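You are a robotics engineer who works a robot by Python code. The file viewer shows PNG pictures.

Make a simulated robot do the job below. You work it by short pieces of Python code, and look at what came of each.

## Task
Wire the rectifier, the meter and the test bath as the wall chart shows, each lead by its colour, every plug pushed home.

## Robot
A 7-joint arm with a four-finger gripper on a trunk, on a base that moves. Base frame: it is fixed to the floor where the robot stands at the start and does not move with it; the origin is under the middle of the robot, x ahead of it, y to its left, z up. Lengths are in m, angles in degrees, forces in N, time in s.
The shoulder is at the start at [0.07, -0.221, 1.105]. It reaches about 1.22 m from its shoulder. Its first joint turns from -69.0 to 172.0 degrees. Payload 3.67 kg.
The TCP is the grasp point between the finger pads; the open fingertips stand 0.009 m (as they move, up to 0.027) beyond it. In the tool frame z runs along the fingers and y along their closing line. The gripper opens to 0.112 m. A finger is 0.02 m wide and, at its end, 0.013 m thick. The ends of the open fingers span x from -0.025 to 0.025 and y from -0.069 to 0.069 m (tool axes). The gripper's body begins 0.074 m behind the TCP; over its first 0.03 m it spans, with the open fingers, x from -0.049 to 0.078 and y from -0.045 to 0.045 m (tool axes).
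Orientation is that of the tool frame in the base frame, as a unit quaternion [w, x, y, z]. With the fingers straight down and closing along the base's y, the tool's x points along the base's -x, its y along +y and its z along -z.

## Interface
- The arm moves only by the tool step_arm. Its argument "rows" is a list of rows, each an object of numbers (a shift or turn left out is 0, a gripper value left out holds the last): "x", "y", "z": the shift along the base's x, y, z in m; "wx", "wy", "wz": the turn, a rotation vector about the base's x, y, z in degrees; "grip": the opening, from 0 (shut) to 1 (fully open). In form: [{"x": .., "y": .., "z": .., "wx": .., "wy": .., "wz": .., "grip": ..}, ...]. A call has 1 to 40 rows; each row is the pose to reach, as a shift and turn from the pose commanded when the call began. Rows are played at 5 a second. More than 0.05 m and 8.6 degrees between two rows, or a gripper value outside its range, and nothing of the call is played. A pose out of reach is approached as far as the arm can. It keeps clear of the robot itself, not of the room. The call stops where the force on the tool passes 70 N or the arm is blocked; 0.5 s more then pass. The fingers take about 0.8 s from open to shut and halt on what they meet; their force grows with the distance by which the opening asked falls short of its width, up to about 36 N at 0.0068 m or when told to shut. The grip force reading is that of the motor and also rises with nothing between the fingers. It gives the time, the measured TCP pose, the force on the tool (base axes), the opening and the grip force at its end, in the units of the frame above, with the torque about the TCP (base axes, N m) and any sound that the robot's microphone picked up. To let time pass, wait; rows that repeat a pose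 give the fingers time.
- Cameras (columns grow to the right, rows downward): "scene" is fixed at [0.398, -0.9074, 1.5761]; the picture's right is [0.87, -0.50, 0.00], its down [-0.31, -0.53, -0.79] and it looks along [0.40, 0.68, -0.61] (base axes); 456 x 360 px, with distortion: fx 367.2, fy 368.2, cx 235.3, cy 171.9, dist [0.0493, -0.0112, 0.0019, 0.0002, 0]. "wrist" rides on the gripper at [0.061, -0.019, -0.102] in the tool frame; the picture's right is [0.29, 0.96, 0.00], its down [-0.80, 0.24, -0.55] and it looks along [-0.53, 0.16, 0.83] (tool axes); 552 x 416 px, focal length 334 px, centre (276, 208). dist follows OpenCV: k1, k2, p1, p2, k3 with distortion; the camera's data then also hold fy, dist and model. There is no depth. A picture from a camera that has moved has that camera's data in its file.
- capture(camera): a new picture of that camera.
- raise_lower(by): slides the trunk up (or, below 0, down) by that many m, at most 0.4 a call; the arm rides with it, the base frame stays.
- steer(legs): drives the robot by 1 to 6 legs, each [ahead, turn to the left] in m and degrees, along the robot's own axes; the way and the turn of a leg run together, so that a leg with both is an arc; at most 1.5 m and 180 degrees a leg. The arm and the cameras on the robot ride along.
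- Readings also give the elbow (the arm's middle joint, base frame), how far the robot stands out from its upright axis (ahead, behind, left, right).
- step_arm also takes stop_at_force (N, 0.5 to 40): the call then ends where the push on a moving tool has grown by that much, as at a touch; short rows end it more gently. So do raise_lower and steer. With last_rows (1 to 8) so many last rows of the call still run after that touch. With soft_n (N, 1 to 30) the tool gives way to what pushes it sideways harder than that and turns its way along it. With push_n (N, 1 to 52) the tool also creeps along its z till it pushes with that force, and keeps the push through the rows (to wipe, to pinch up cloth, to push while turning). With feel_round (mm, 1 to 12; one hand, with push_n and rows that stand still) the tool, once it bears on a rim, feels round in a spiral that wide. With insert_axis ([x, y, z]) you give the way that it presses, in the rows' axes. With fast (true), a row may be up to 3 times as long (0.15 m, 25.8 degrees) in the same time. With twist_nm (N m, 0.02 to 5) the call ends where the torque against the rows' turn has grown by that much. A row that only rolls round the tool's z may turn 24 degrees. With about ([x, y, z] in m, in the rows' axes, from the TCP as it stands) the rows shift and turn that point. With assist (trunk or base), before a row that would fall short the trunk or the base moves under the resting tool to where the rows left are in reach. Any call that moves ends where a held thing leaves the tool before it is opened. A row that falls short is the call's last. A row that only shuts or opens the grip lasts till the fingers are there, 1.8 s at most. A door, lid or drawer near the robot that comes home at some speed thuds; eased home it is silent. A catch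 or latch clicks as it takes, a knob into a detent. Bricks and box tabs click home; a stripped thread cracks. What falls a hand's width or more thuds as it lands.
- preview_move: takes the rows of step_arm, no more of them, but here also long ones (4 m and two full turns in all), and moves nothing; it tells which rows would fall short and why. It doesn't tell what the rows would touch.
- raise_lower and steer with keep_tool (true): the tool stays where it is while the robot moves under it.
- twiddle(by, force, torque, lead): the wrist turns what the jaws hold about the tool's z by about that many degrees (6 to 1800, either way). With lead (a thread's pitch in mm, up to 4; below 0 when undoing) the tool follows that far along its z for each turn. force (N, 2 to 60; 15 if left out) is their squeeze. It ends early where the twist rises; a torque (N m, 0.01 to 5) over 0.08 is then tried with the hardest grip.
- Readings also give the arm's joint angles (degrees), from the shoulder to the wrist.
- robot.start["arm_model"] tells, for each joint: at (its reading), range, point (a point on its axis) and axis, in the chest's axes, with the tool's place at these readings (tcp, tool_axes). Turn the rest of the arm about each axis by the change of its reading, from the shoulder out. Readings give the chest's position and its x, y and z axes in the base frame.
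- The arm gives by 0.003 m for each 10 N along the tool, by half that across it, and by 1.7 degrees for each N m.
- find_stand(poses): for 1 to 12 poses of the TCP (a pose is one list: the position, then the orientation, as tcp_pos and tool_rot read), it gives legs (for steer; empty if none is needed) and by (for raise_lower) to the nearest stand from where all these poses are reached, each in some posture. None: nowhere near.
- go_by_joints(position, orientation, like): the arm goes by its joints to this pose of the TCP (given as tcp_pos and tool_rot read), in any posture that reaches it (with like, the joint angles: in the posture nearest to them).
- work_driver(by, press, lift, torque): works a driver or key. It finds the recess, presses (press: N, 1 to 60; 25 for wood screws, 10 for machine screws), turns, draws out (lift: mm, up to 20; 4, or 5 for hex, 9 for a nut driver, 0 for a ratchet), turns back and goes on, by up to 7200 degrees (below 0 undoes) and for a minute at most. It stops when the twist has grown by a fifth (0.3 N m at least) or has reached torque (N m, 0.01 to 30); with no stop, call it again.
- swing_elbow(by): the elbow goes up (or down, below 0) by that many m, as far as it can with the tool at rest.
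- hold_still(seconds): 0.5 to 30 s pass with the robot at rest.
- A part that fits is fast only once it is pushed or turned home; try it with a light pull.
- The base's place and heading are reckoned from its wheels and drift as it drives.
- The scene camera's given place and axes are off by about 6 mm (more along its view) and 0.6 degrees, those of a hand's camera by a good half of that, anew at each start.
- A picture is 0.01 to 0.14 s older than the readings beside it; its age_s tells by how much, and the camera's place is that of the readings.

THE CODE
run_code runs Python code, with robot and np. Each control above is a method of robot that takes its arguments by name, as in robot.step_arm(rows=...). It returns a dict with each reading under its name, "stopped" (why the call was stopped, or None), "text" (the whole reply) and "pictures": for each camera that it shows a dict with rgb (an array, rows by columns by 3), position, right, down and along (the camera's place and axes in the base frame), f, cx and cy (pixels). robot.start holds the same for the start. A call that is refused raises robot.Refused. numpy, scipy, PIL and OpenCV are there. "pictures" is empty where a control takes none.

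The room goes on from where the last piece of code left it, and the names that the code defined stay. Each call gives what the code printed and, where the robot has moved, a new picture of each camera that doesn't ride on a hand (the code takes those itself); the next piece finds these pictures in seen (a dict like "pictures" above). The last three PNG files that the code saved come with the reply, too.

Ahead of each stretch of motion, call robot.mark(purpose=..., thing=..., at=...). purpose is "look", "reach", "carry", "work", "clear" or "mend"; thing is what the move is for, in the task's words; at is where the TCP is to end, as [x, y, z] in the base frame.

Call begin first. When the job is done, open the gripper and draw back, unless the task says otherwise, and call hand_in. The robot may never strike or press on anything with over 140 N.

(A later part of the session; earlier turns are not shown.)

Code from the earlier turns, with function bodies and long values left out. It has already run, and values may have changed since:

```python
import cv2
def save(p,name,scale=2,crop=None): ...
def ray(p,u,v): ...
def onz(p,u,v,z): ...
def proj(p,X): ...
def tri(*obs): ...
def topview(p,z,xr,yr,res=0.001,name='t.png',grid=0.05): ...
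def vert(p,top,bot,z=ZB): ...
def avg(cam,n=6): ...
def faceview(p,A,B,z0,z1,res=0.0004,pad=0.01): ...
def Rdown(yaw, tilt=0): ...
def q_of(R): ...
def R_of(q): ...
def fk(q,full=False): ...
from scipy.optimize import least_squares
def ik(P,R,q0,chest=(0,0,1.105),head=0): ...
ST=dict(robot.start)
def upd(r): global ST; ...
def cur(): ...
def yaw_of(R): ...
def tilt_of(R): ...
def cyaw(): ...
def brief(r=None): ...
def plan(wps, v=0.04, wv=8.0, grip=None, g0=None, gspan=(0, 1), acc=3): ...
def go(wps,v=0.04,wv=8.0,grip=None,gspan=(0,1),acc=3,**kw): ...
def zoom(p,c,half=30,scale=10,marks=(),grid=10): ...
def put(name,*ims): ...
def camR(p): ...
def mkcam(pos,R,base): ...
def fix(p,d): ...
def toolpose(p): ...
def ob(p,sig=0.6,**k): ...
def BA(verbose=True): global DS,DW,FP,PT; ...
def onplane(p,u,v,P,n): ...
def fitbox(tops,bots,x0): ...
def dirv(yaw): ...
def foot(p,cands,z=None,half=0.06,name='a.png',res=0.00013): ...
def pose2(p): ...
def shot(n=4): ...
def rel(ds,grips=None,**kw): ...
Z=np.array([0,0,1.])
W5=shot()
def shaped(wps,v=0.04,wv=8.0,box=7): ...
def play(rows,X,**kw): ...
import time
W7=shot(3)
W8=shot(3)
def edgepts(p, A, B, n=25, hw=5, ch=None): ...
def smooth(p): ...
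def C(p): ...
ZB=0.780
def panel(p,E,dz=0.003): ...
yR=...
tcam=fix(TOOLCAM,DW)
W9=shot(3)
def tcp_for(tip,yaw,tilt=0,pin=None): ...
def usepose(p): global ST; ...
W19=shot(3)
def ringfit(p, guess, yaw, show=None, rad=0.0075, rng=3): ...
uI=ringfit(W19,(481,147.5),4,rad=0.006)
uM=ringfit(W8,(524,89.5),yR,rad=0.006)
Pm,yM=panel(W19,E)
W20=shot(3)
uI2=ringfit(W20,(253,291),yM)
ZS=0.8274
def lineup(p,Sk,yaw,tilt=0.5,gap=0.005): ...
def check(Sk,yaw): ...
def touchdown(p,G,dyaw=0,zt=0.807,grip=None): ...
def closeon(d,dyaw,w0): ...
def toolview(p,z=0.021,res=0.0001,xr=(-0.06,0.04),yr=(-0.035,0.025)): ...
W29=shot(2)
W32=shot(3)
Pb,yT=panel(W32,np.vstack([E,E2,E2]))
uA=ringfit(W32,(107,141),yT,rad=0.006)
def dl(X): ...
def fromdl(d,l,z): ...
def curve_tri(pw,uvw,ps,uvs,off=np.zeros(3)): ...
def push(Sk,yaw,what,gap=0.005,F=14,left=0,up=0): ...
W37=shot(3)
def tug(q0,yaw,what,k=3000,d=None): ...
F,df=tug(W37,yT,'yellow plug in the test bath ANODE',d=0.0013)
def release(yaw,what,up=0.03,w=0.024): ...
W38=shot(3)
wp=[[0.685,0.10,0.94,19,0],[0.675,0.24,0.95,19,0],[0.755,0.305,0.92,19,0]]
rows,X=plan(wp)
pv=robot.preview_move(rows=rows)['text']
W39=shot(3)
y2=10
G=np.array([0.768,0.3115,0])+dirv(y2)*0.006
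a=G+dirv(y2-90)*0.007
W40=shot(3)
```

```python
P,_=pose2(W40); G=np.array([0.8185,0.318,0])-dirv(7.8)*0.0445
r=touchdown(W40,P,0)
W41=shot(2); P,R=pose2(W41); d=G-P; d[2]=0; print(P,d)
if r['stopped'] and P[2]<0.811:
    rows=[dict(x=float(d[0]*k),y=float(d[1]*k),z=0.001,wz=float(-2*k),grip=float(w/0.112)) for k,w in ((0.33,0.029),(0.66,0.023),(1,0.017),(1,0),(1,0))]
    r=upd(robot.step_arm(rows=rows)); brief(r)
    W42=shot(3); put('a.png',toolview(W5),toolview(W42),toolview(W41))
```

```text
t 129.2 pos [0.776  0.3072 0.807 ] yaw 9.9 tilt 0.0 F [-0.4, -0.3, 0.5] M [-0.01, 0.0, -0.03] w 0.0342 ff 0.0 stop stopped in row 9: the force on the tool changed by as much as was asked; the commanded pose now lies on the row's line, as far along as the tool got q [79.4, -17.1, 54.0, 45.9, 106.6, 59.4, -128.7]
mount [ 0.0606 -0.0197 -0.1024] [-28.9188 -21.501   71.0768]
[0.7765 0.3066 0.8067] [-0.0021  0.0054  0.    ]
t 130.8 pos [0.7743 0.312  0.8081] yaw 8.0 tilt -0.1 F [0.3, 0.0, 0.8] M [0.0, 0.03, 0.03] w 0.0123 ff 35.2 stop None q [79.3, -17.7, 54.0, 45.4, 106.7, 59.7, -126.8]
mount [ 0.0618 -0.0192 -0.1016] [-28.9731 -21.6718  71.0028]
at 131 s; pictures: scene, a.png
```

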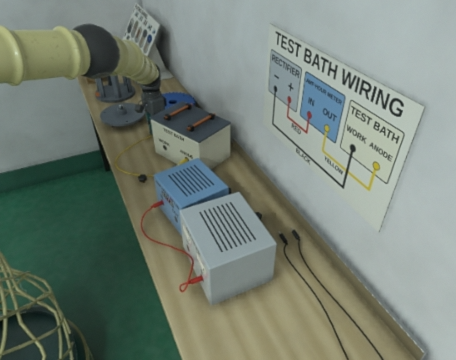

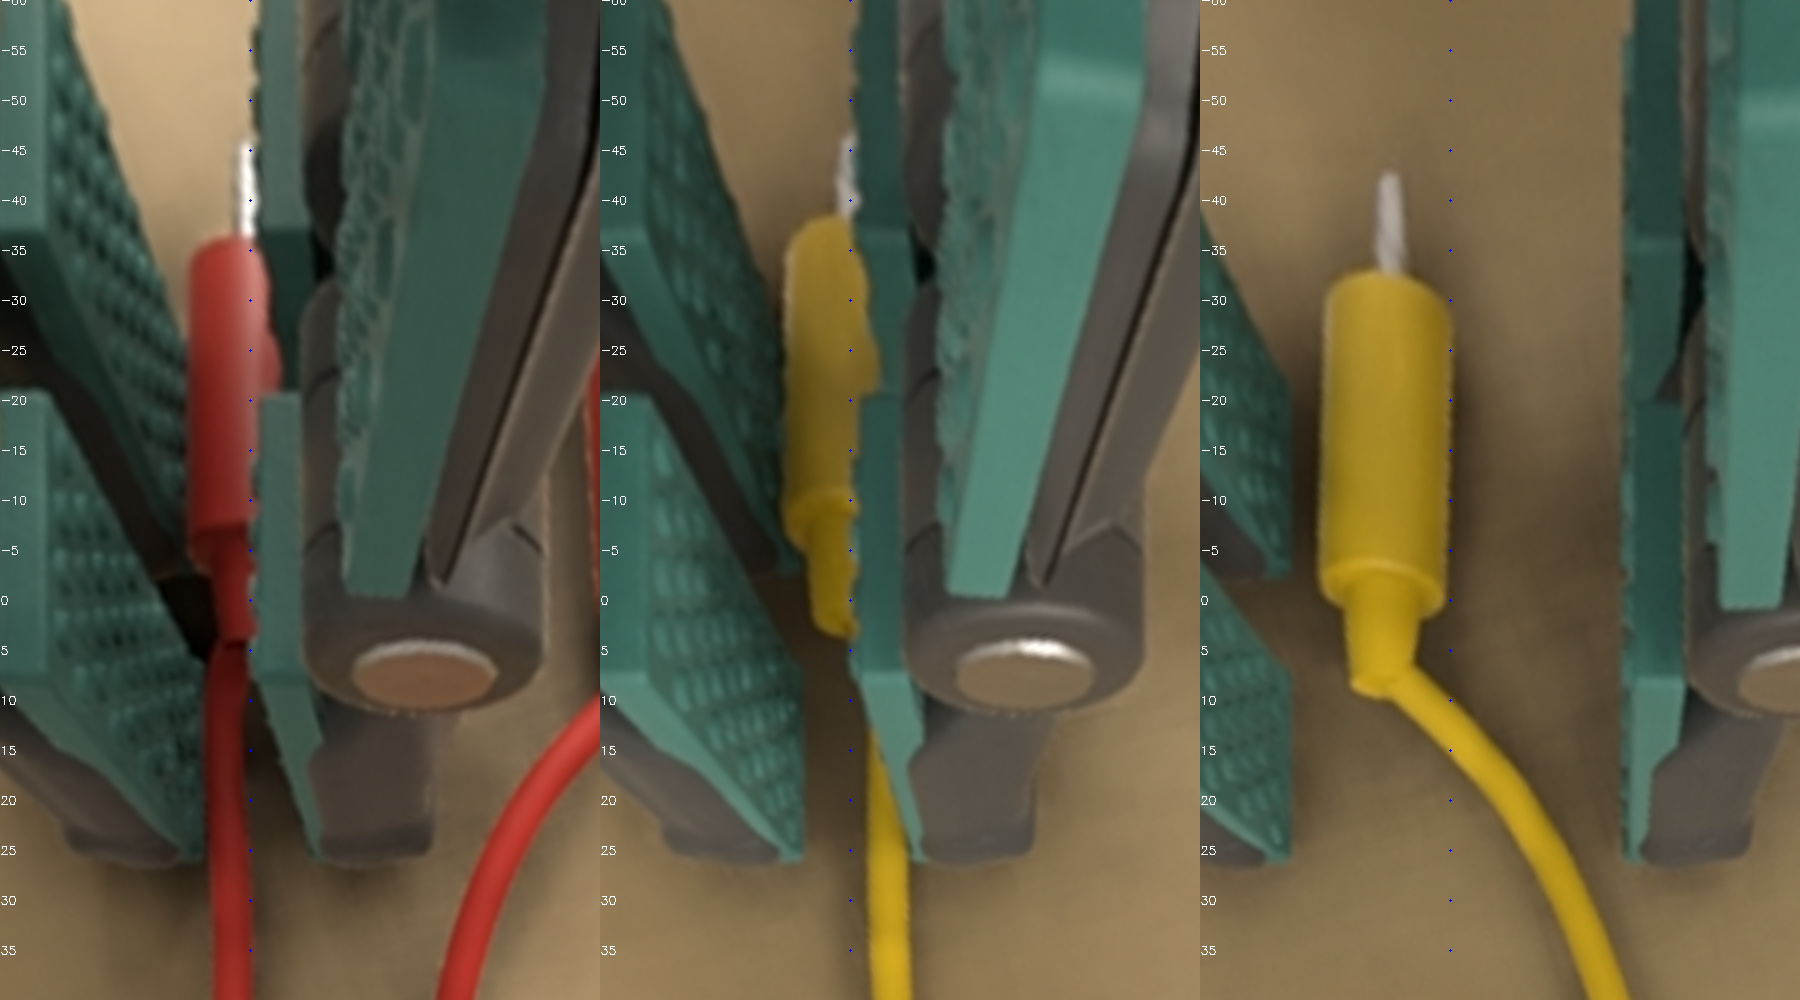

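```python
usepose(W42)
robot.mark(purpose='carry',thing='yellow lead, second plug, to the meter OUT',at=[0.577,-0.208,0.85])
wp=[[0.765,0.30,0.98,8,0],[0.73,0.19,1.21,8,0],[0.66,0.04,1.28,8,0],[0.52,-0.10,1.16,6,0],[0.48,-0.20,0.99,4,0]]
rows,X=plan(wp,v=0.035); print(len(rows),np.linalg.norm(X[:,:3]-[0.738,0.021,0.83+0.021],axis=1).max(),robot.preview_move(rows=rows)['text'])
r=go(wp,v=0.035); time.sleep(0.8)
W43=shot(3); S43=avg('scene',3); save(W43,'b.png',2.5); save(S43,'c.png',6,(70,110,230,270)); put('a.png',toolview(W7),toolview(W43),toolview(W29))
```

```text
33 0.43618263644825317 every row is in reach
t 138.4 pos [ 0.4801 -0.1992  0.9905] yaw 4.0 tilt 0.2 F [0.6, -0.1, -0.5] M [0.02, 0.0, -0.01] w 0.0123 ff 35.8 stop None q [111.3, 47.6, 40.5, 135.9, 74.9, 56.7, -97.9]
mount [ 0.061  -0.0188 -0.1032] [-28.8302 -21.569   70.9791]
at 138 s; pictures: scene, b.png, c.png, a.png
```

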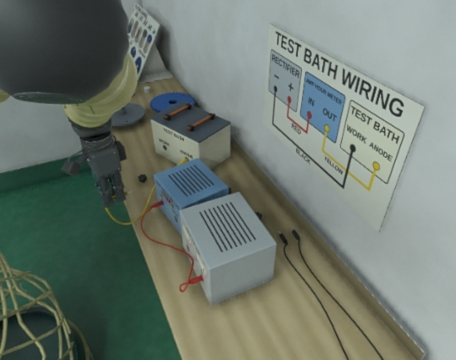

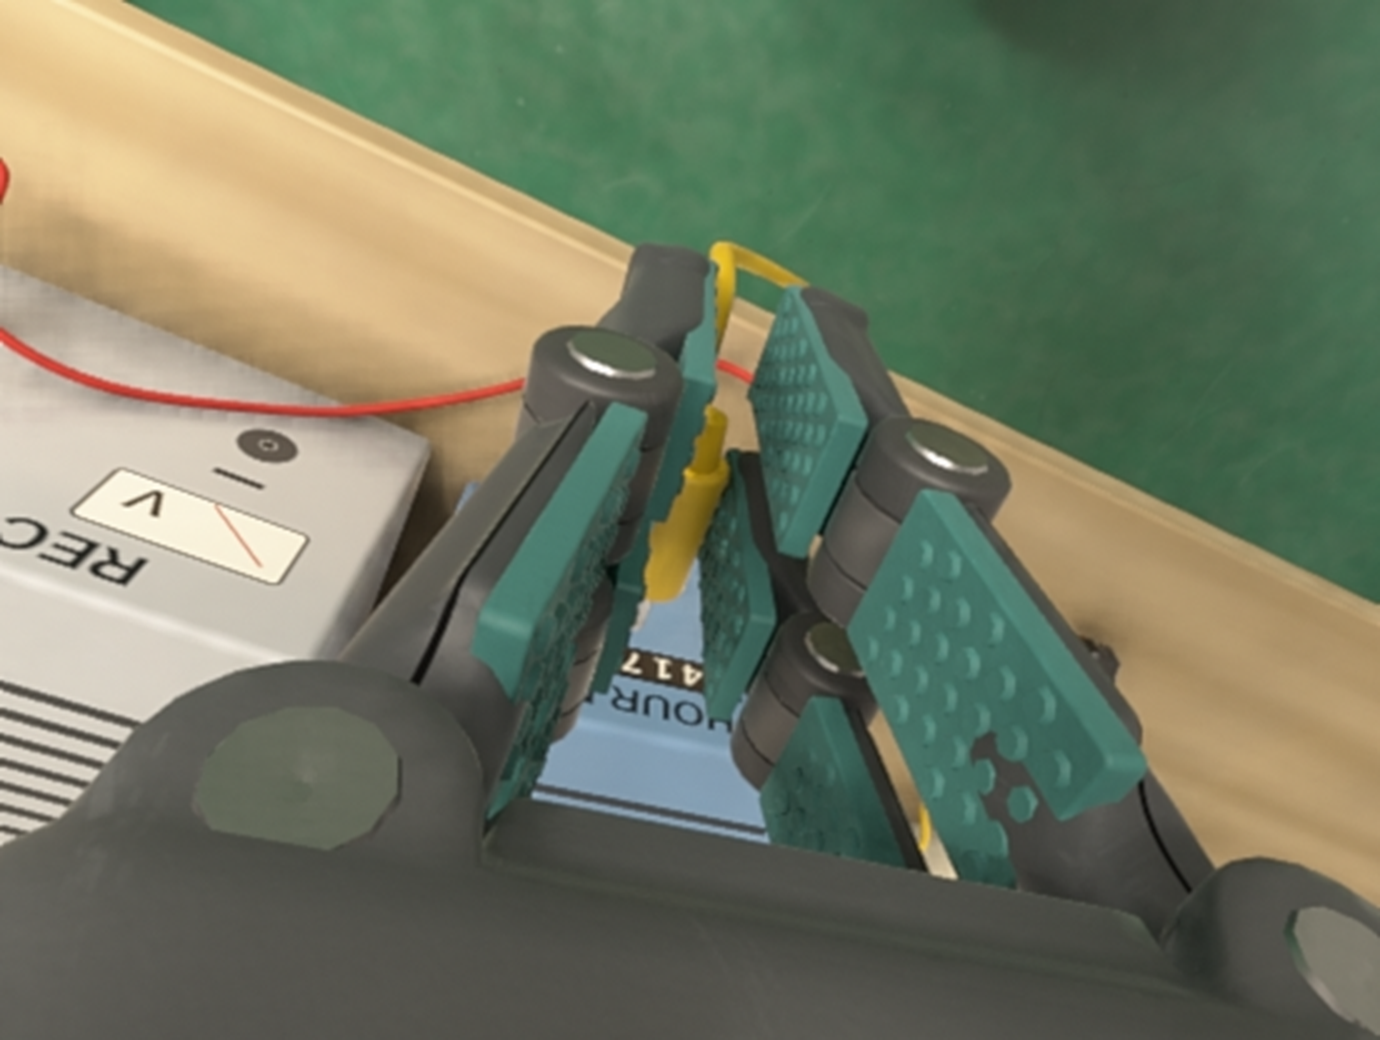

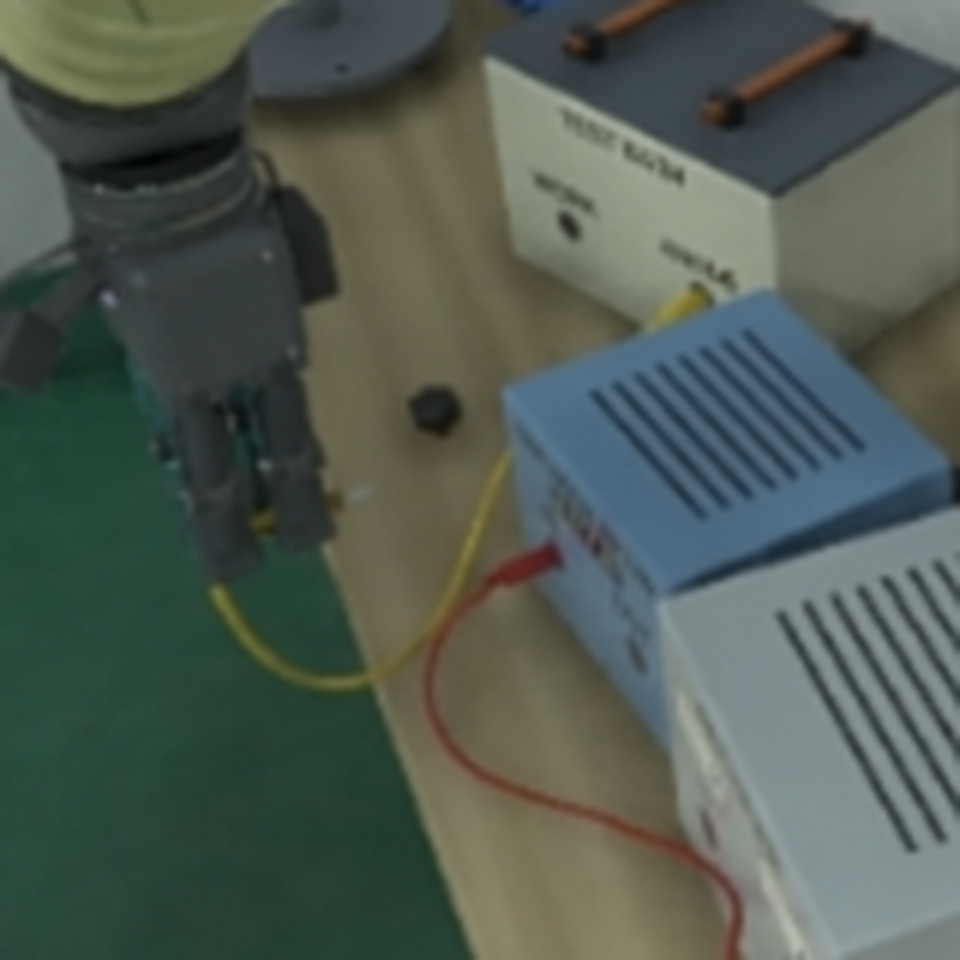

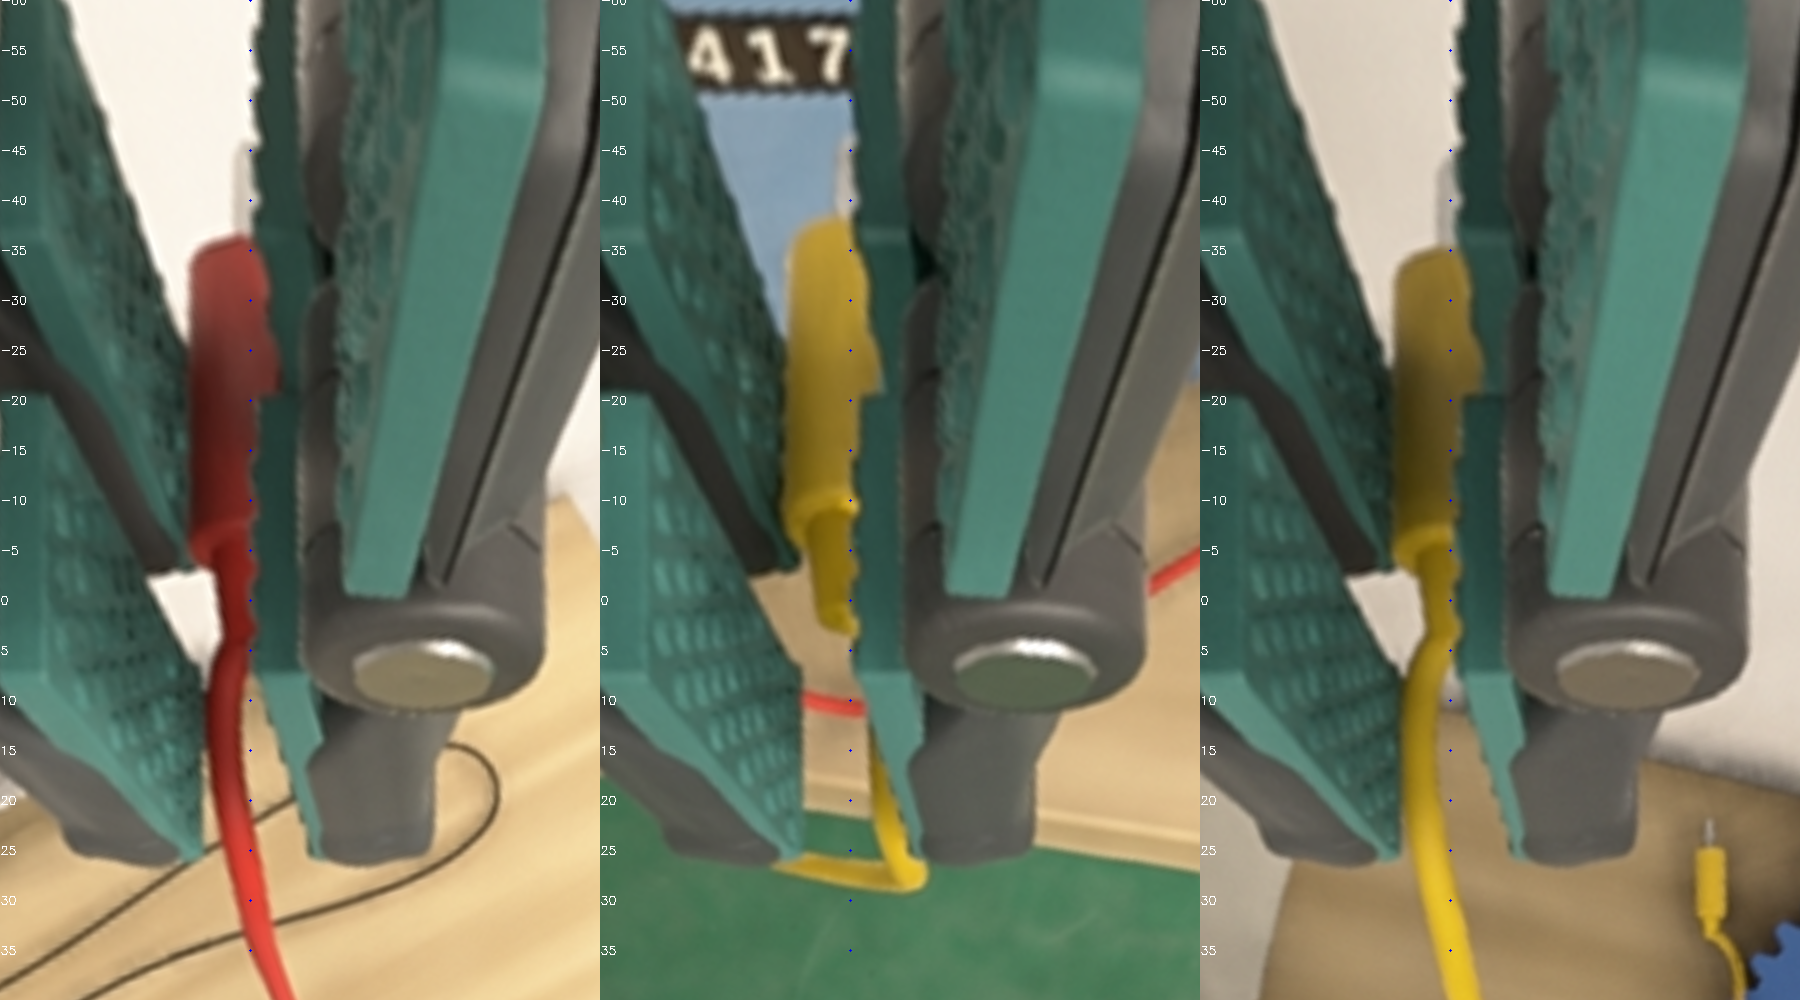

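```python
cx_,_,cz_=tcam['position']
def app(x,z): return cx_+(x-cx_)*(0.021-cz_)/(z-cz_)
def feats(xf,zf,th,dims):
    Lb,Lp,Lt=dims; a=np.array([-np.cos(th),np.sin(th)]); up=np.array([-np.sin(th),-np.cos(th)]); F=np.array([xf,zf])
    return np.array([app(*p) for p in (F-a*Lb+up*0.006,F+up*0.006,F+a*Lp+up*0.0005,F-a*(Lb+Lt)-up*0.0028)])*1000
s=least_squares(lambda x:feats(x[0],0.021,0,x[1:])-[-4.0,-33.1,-43.0,9.9],[-0.03,0.028,0.014,0.01]); DIM=s.x[1:]; print(s.x)
def fitplug(obs,zprior=0.0218,sz=0.001):
    obs=np.array(obs,float); ok=~np.isnan(obs)
    s=least_squares(lambda x:np.r_[(feats(*x,DIM)-obs)[ok]/0.3,(x[1]-zprior)/sz],[-0.03,0.0215,0.0],x_scale=0.001)
    xf,zf,th=s.x; tip=np.array([xf-np.cos(th)*DIM[1],0,zf+np.sin(th)*DIM[1]]); print('front',xf,zf,'pitch down',np.degrees(th),'tip',tip,s.fun.round(1)); return tip,np.degrees(th)
fitplug([-7.3,-36.3,-46.0,np.nan]); fitplug([-7.3,-35.5,-44.7,np.nan]); fitplug([-11.0,-38.4,-47.0,3.3])
P,R=pose2(W43)
mk=proj(C(S43),P+R.apply([[-0.048,0,0.0235],[-0.025,-0.017,0.026],[0.025,-0.017,0.026],[-0.005,-0.017,0.026],[0.005,-0.017,0.026],[0,0,0.020]])); print(mk)
put('a.png',zoom(S43,(118,197),20,24,mk))
SM0=onz(C(W8),*uM,ZS); uM2=ringfit(W43,(107,178),yR,rad=0.006); SM=onz(C(W43),*uM2,ZS); print(SM0,SM)
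```

```text
[-0.0286  0.0277  0.014   0.0097]
front -0.032215254972130215 0.021768152004837178 pitch down -0.15832846883413282 tip [-0.0462  0.      0.0217] [-0.1  0.1 -0.  -0. ]
front -0.03139501904325182 0.021869199737269734 pitch down 2.0488876529989413 tip [-0.0454  0.      0.0224] [ 0.1 -0.2  0.1  0.1]
front -0.03468602098371194 0.022560571794499627 pitch down 3.93145836448176 tip [-0.0487  0.      0.0235] [-0.4 -0.8  0.2  1.   0.8]
[[129.5156 193.0692]
 [123.2594 201.4126]
 [102.5666 209.79  ]
 [115.1226 204.7067]
 [110.985  206.3818]
 [110.0069 199.6218]]
zoom origin 98 177 scale 24
ring [107.4 178.2] corr 0.93
[ 0.6174 -0.3108  0.8274] [ 0.6116 -0.315   0.8274]
at 138 s; pictures: a.png
```

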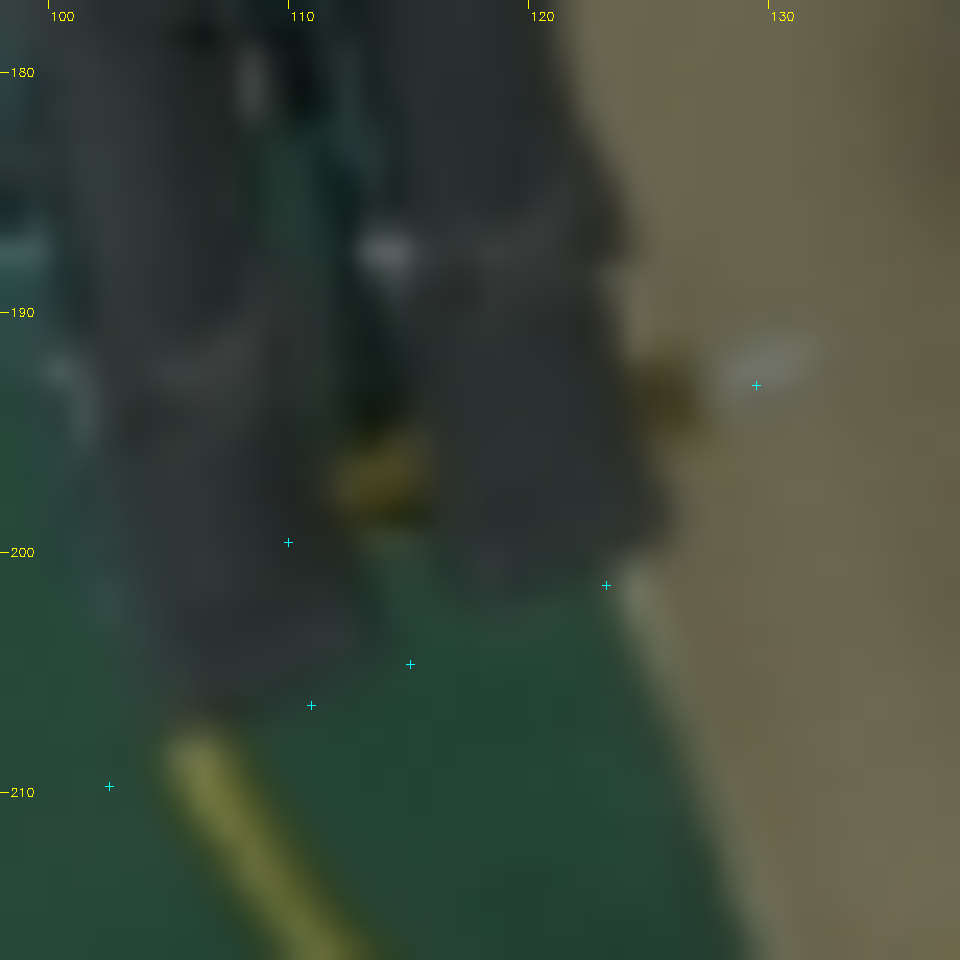

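```python
from scipy.ndimage import map_coordinates
def discpts(p,uv,yaw):
    c=C(p); X=onz(c,*uv,ZS); l=dirv(yaw+90); im=p['rgb'].astype(float); g=im.mean(2); gr=im[...,1]-np.maximum(im[...,0],im[...,2]); out=[]
    for a in np.radians(np.arange(0,360,5)):
        rs=np.arange(0.007,0.0131,0.0001); U=proj(c,X+np.outer(rs,np.cos(a)*l+np.sin(a)*Z))
        v=map_coordinates(g,[U[:,1]-.5,U[:,0]-.5],order=1); w=map_coordinates(gr,[U[:,1]-.5,U[:,0]-.5],order=1)
        lo,hi=v[:10].mean(),v[-10:].mean()
        if hi-lo<20 or w.max()>1: continue
        k=np.argmax(v>(lo+hi)/2); t=((lo+hi)/2-v[k-1])/(v[k]-v[k-1]); out.append(U[k-1]+t*(U[k]-U[k-1]))
    return np.array(out),X
def discrad(p,uv,yaw):
    U,X=discpts(p,uv,yaw); c=C(p); Q=np.array([onplane(c,*u,X,dirv(yaw))-X for u in U]); Q=np.c_[Q@dirv(yaw+90),Q[:,2]]
    s=least_squares(lambda x:(np.linalg.norm(Q-x[:2],axis=1)-x[2])*1e4,[0,0,0.01],loss='soft_l1',x_scale=1e-3); print(len(U),'disc',s.x*1000,'rms mm',np.std(s.fun)/10); return s.x[2],X
discrad(W9,(258,282.8),yR); discrad(W20,uI2,yM); discrad(W32,uA,yT); discrad(W8,(387.2,115.4),yR); discrad(W19,uI,yM); discrad(W43,uM2,yR)
PIN=np.array([-0.0487,0,0.0235]); yM2=yM-0.4
SO2=np.array([0.6255,-0.2058,ZS]); usepose(W43)
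T=SO2-dirv(yM2)*0.078+dirv(yM2+90)*-0.008; T[2]=0.852
r=go([[0.515,-0.218,0.90,yM2,2.5],[*T,yM2,4]],v=0.025); time.sleep(0.5)
W44=shot(4); S44=avg('scene',3); save(W44,'b.png',2.5); save(S44,'c.png',6,(70,110,230,270))
u=ringfit(W44,proj(C(W44),SO2),yM2,rng=6); rad,X=discrad(W44,u,yM2); print(X)
```

```text
60 disc [-0.078   0.2584  9.8592] rms mm 0.06079297757937987
67 disc [-0.1063  0.2915  9.9068] rms mm 0.08141736505797469
72 disc [0.0775 0.4796 9.6896] rms mm 0.10676889276258794
72 disc [-0.2793  0.6916  9.7648] rms mm 0.10303215288085263
71 disc [-0.2619  0.5445  9.7914] rms mm 0.09234713955227933
72 disc [-0.0752  0.4233  9.7504] rms mm 0.11125123344760032
t 140.7 pos [ 0.5458 -0.2174  0.8527] yaw 3.8 tilt 3.8 F [0.4, -0.2, -0.3] M [-0.01, -0.02, -0.01] w 0.0123 ff 36.2 stop None q [98.3, 43.0, 38.7, 121.4, 63.0, 48.2, -97.2]
mount [ 0.0599 -0.019  -0.1024] [-28.8458 -21.3798  70.8129]
ring [252.0102 287.1297] corr 0.96
56 disc [-0.0521  0.2746  9.8917] rms mm 0.08091830423882247
[ 0.6272 -0.205   0.8274]
at 141 s; pictures: scene, b.png, c.png
```

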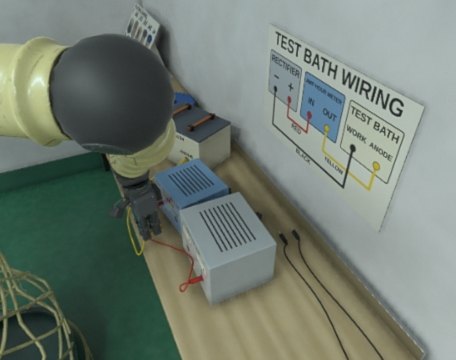

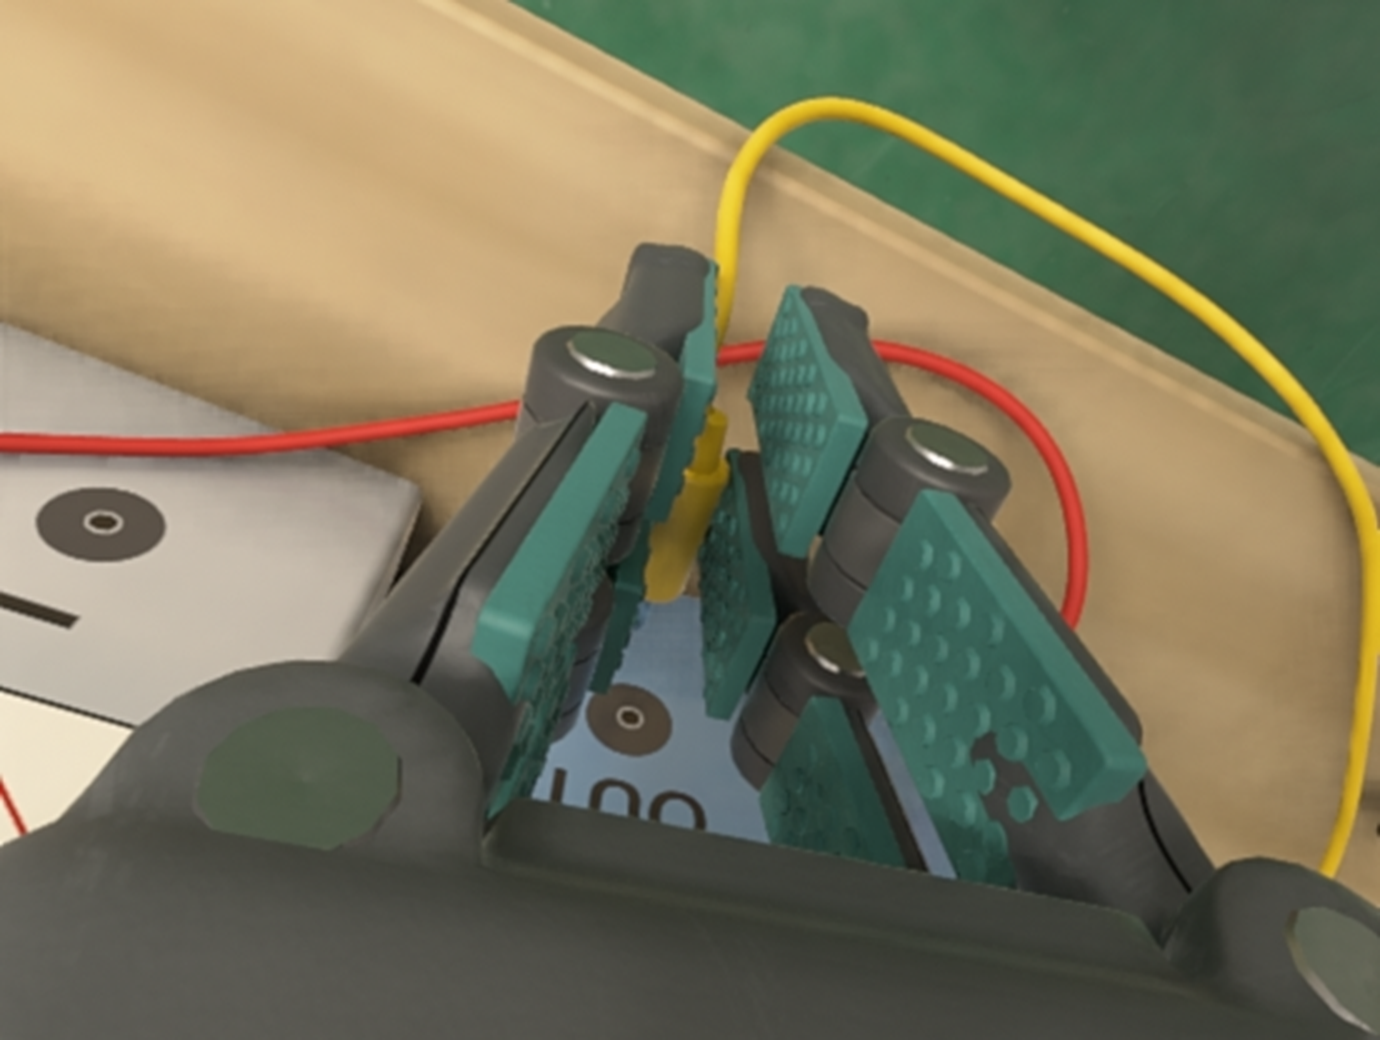

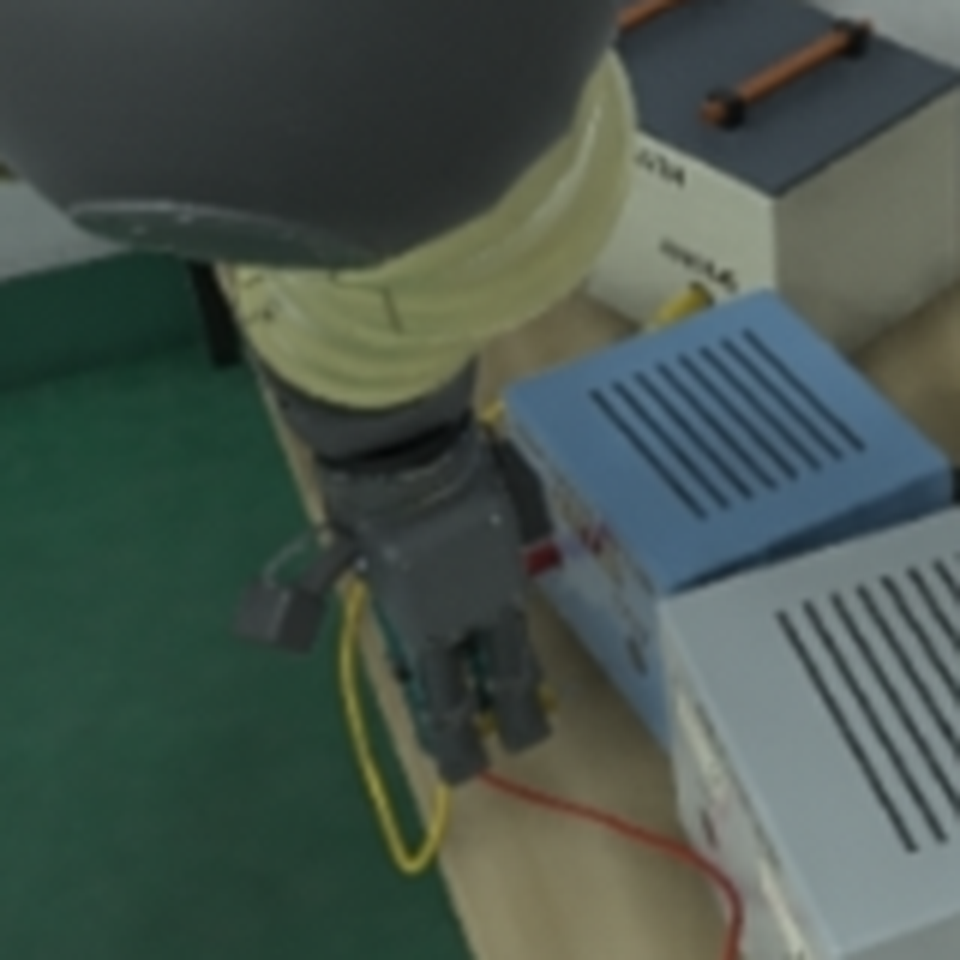

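```python
for uv in [(1320,430),(1370,540),(1368,700),(1350,810),(1332,870),(1379,828)]: print(onz(C(W44),uv[0]/2.5,uv[1]/2.5,0.783))
print('knob px',proj(C(W44),[0.620,0.052,0.783])*2.5, onz(C(W38),988/2,0,0.797))
SO2=X.copy(); uM3=ringfit(W44,(41,209),yR,rad=0.006); discrad(W44,uM3,yR-.4); SM,e=tri((C(W43),*uM2),(C(W44),*uM3)); print(SM,e,onz(C(W44),*uM3,ZS))
W45,hp=lineup(W44,SO2,yM2,4); save(W45,'b.png',2)
```

```text
[ 0.5248 -0.0771  0.783 ]
[ 0.5449 -0.0414  0.783 ]
[0.5903 0.0055 0.783 ]
[0.6335 0.0431 0.783 ]
[0.6633 0.0655 0.783 ]
[0.6376 0.0598 0.783 ]
knob px [1405.1797  793.5334] [0.6339 0.0631 0.797 ]
ring [ 41.4 209. ] corr 0.96
72 disc [0.0989 0.2709 9.9453] rms mm 0.05035347639042943
[ 0.612  -0.3152  0.8269] [0.0, 0.0] [ 0.6114 -0.3149  0.8274]
t 142.0 pos [ 0.5737 -0.2097  0.8478] yaw 3.9 tilt 4.4 F [0.3, -0.2, -0.1] M [0.01, -0.01, 0.01] w 0.0123 ff 35.7 stop None q [98.0, 41.3, 39.8, 118.4, 65.1, 47.3, -98.9]
mount [ 0.061  -0.0192 -0.1022] [-28.9523 -21.4474  71.0955]
tip-aim [ 0.0019 -0.0014  0.0003]
ring [252.0798 256.9175] corr 0.94
hole in tool minus pin [-0.003   0.0005  0.    ]
zoom origin 228 230 scale 16
at 142 s; pictures: scene, a.png, b.png
```

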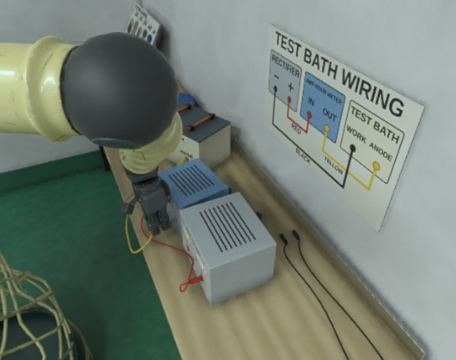

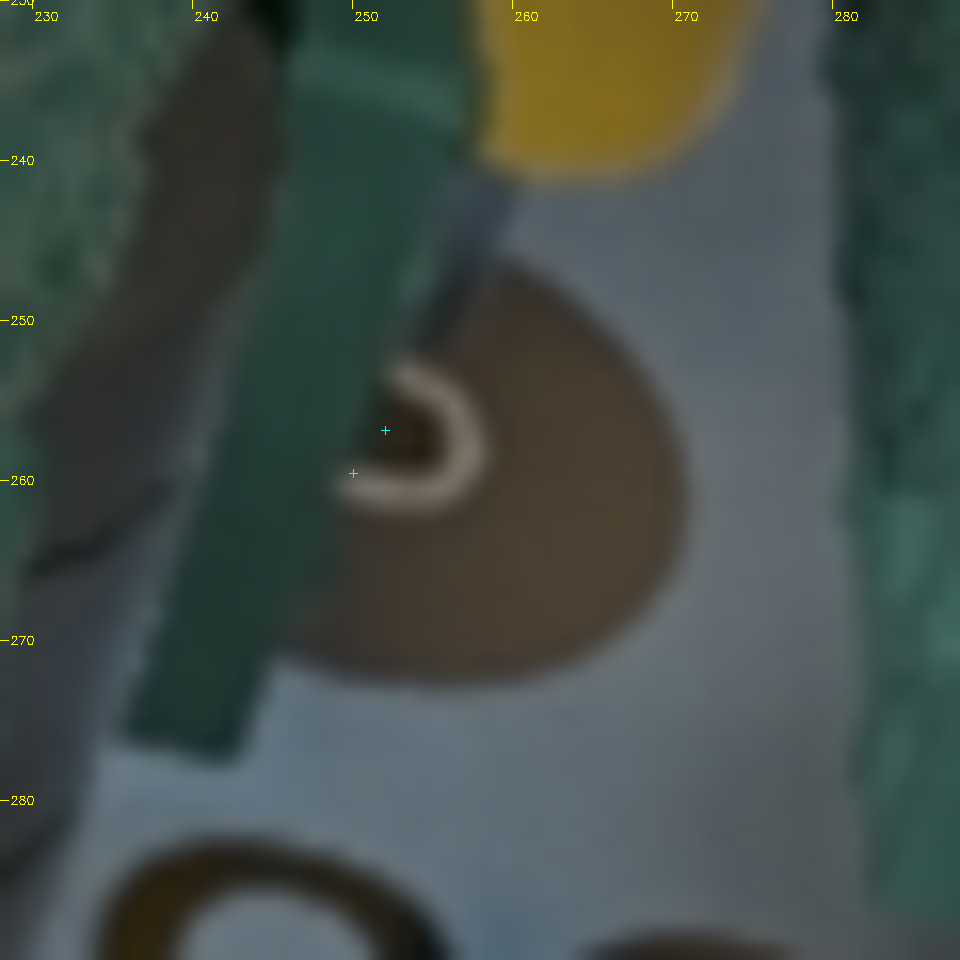

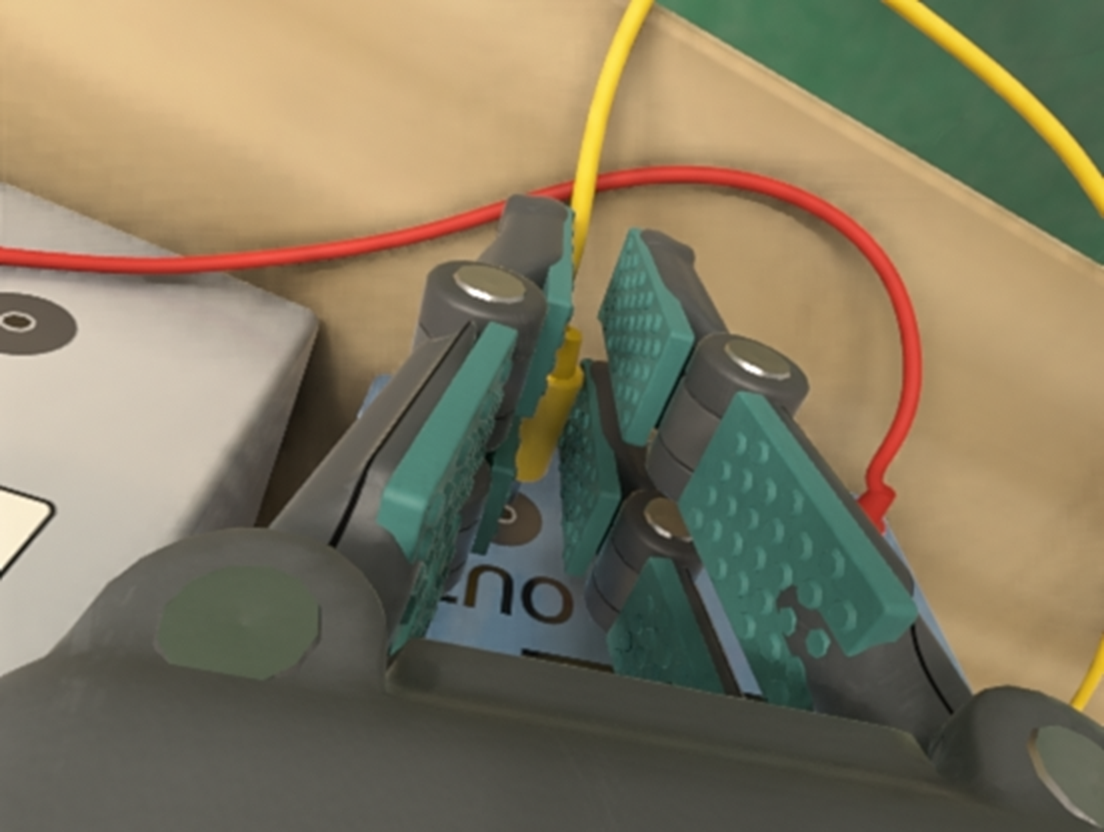

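```python
W46=push(SO2,yM2,'yellow plug into the meter OUT',0.0035,left=0.0005,up=0.0); save(W46,'b.png',2)
```

```text
t 144.7 pos [ 0.5919 -0.2083  0.8474] yaw 3.9 tilt 3.9 F [-13.3, -1.9, -1.2] M [-0.01, 0.23, 0.03] w 0.0123 ff 35.9 stop None q [98.3, 40.0, 39.9, 115.9, 68.6, 46.4, -101.6]
["joints allow a turn about the tool's z of: [290.0, -250.0]", 'heard: snap']
mount [ 0.061  -0.0185 -0.1039] [-28.8232 -21.4844  71.0357]
tip-socket along,left,up [ 0.0148 -0.0011  0.0002]
zoom origin 232 210 scale 16
at 145 s; pictures: scene, a.png, b.png
```

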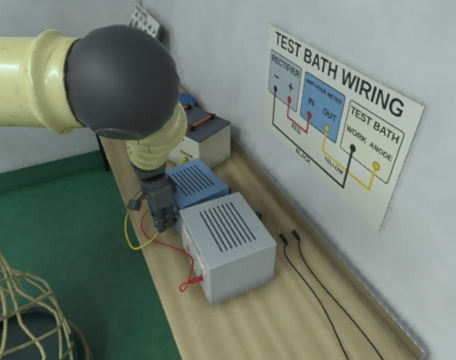

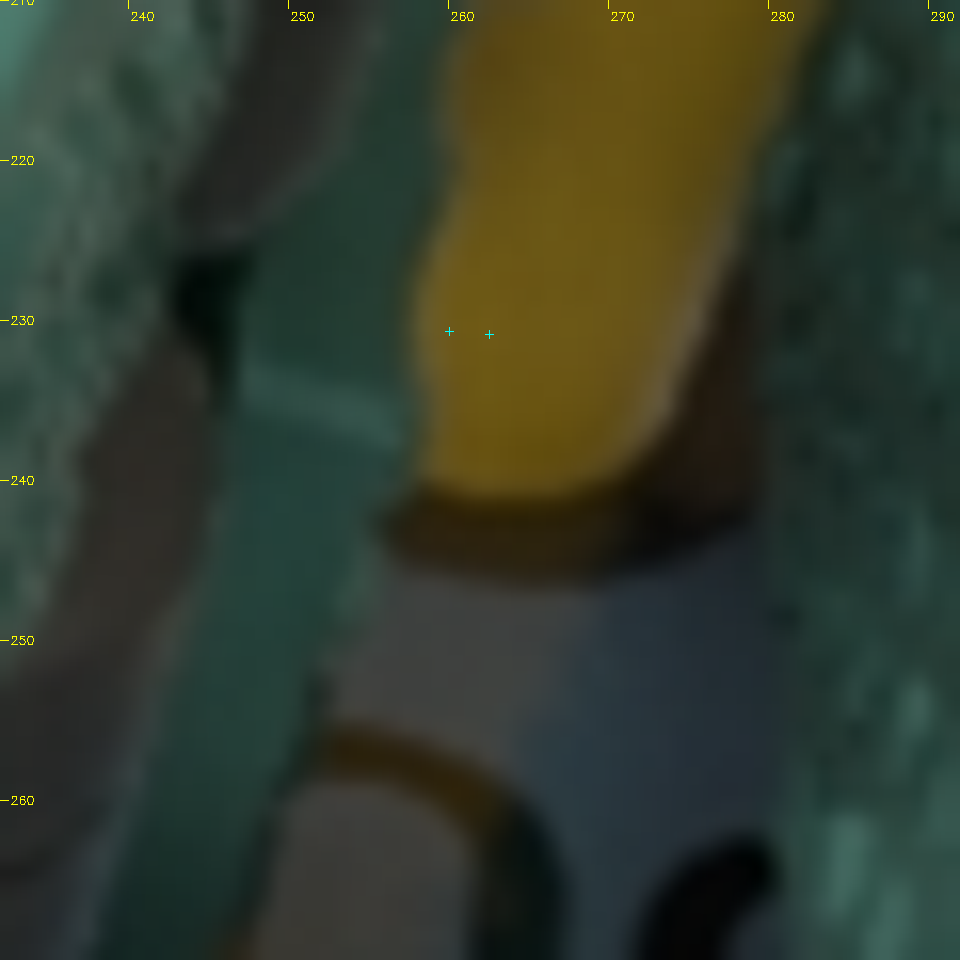

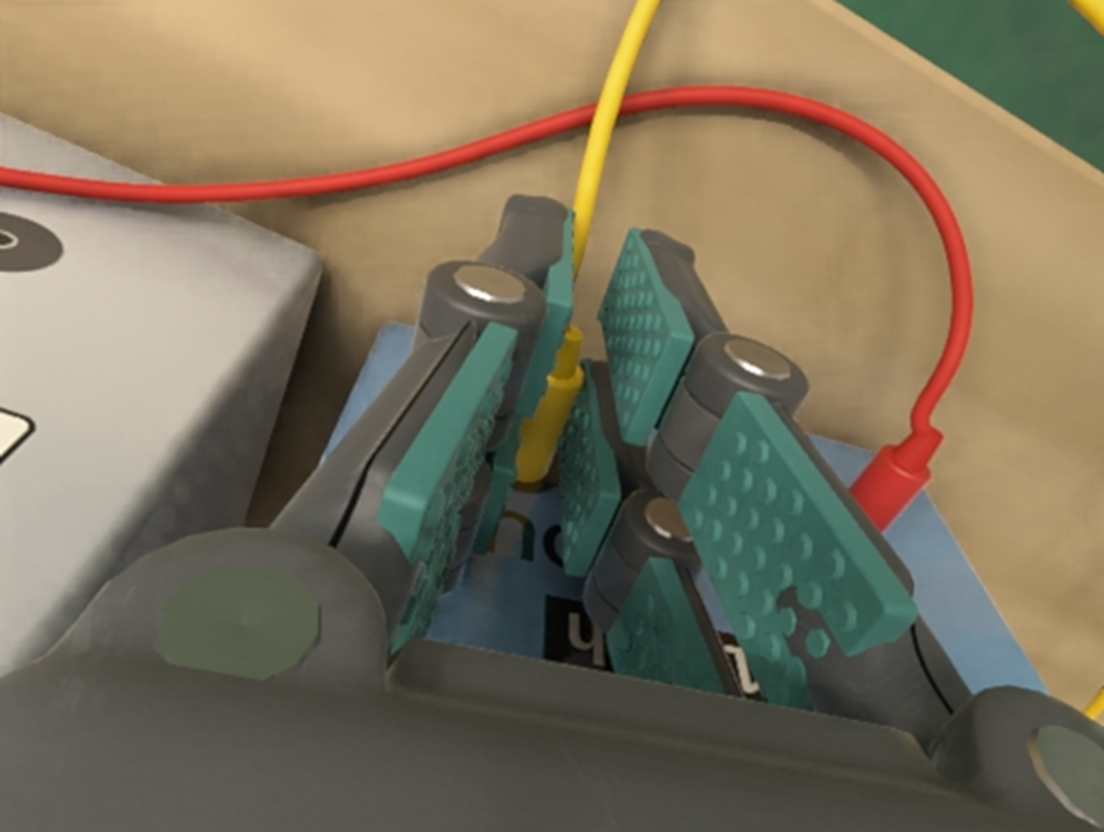

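```python
n=dirv(yM2); robot.mark(purpose='work',thing='yellow plug in the meter OUT, light pull',at=list(map(float,cur()[0])))
r=rel([-n*d for d in (0.0015,0.003,0.004,0.0048,0.0054,0.0054,0.0054,0.0054)])
W47=shot(3); put('a.png',zoom(W46,(262,243),24,14),zoom(W47,(262,243),24,14))
```

```text
t 146.4 pos [ 0.5918 -0.2084  0.8472] yaw 3.9 tilt 4.2 F [-0.5, 0.4, -2.4] M [-0.02, 0.08, 0.01] w 0.0123 ff 35.8 stop None q [98.4, 40.1, 39.8, 116.2, 67.8, 46.4, -101.1]
['mean force: [-0.7, 0.33, -2.03]', "joints allow a turn about the tool's z of: [290.0, -250.0]"]
mount [ 0.0611 -0.0182 -0.1038] [-28.7859 -21.5202  70.9236]
zoom origin 238 219 scale 14
zoom origin 238 219 scale 14
at 146 s; pictures: scene, a.png
```

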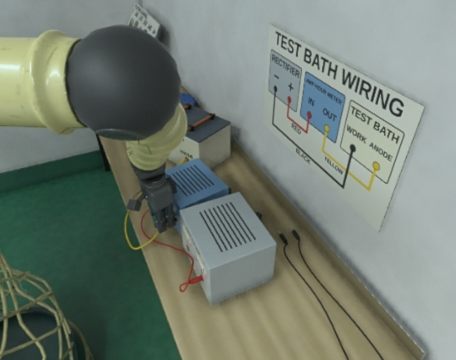

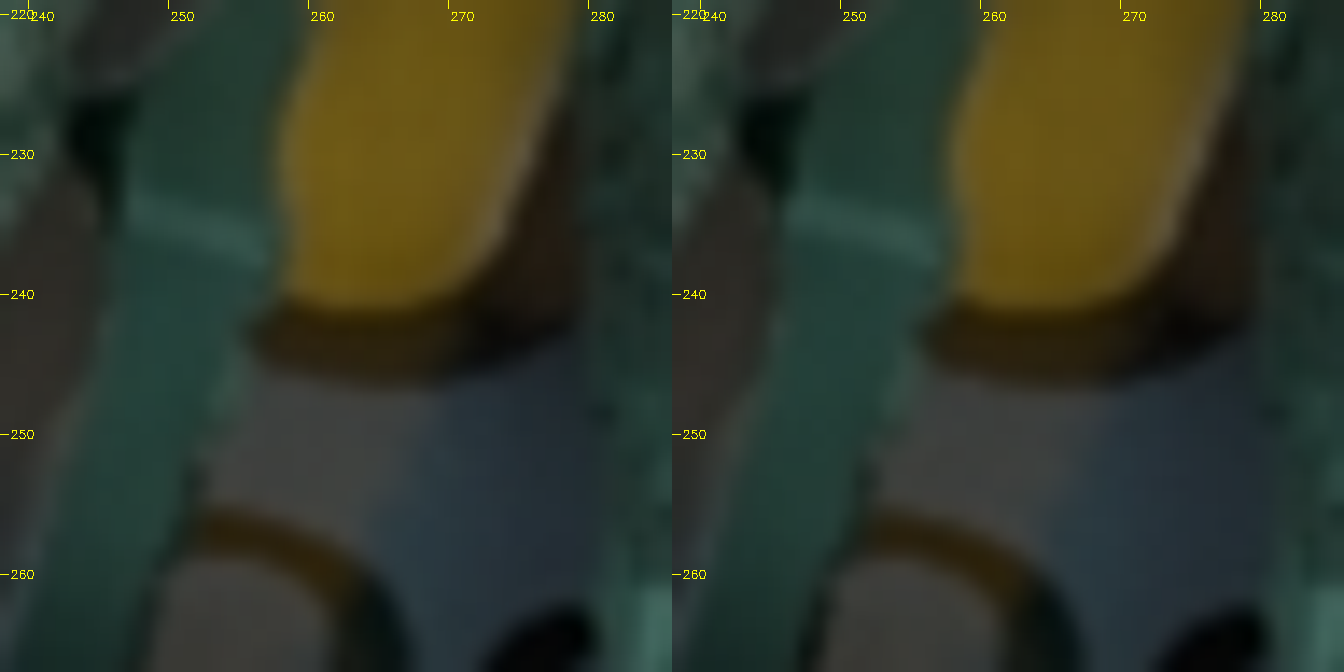

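```python
F,df=tug(W47,yM2,'yellow plug in the meter OUT',d=0.0012)
if F>1.0 and df<=1:
    r=release(yM2,'yellow plug in the meter OUT'); W48=shot(3); save(W48,'a.png',2); usepose(W48)
    for yy in (81,-279):
        wp=[[0.575,-0.215,1.0,4+(yy-4)*0.1,2],[0.74,-0.33,1.05,4+(yy-4)*0.85,0],[0.868,-0.402,0.96,yy,0]]
        rows,X=plan(wp,wv=8.3); print(yy,len(rows),robot.preview_move(rows=rows)['text'])
topview(C(W7),ZB+.006,(0.76,1.0),(-0.55,-0.24),0.0003,'c.png',0.02)
```

```text
t 147.5 pos [ 0.5917 -0.2082  0.8471] yaw 3.8 tilt 4.5 F [4.3, -1.4, -2.7] M [-0.03, 0.01, -0.03] w 0.0123 ff 35.6 stop None q [98.4, 40.1, 39.8, 116.3, 67.4, 46.5, -100.5]
['mean force: [4.08, -1.32, -2.28]', "joints allow a turn about the tool's z of: [290.0, -250.0]"]
mount [ 0.0607 -0.0181 -0.1032] [-28.8662 -21.437   71.0121]
zoom origin 238 219 scale 14
zoom origin 238 219 scale 14
pull 3.9793344930846803 panel shift px 0 0.9947378
t 149.8 pos [ 0.5817 -0.2085  0.8787] yaw 3.8 tilt 4.5 F [-0.6, -0.2, -0.3] M [-0.04, -0.04, 0.01] w 0.0236 ff 0.0 stop None q [101.7, 41.4, 39.3, 119.5, 68.8, 47.7, -100.6]
["joints allow a turn about the tool's z of: [290.0, -250.0]"]
mount [ 0.061  -0.021  -0.1023] [-28.879  -21.4386  71.0226]
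81 17 every row is in reach
-279 37 would fall short: row 24, 25, 26, 27, 28, 29, 30, 31, 32, 33, 34, 35, 36, 37 (row 24: joint 7 at its end (1 is at the shoulder); short by 0.004 m and 129.0 degrees; another posture of the arm reaches the last pose; with assist the robot looks for a place from which the rows are in reach)
at 150 s; pictures: scene, t.png, a.png, c.png
```

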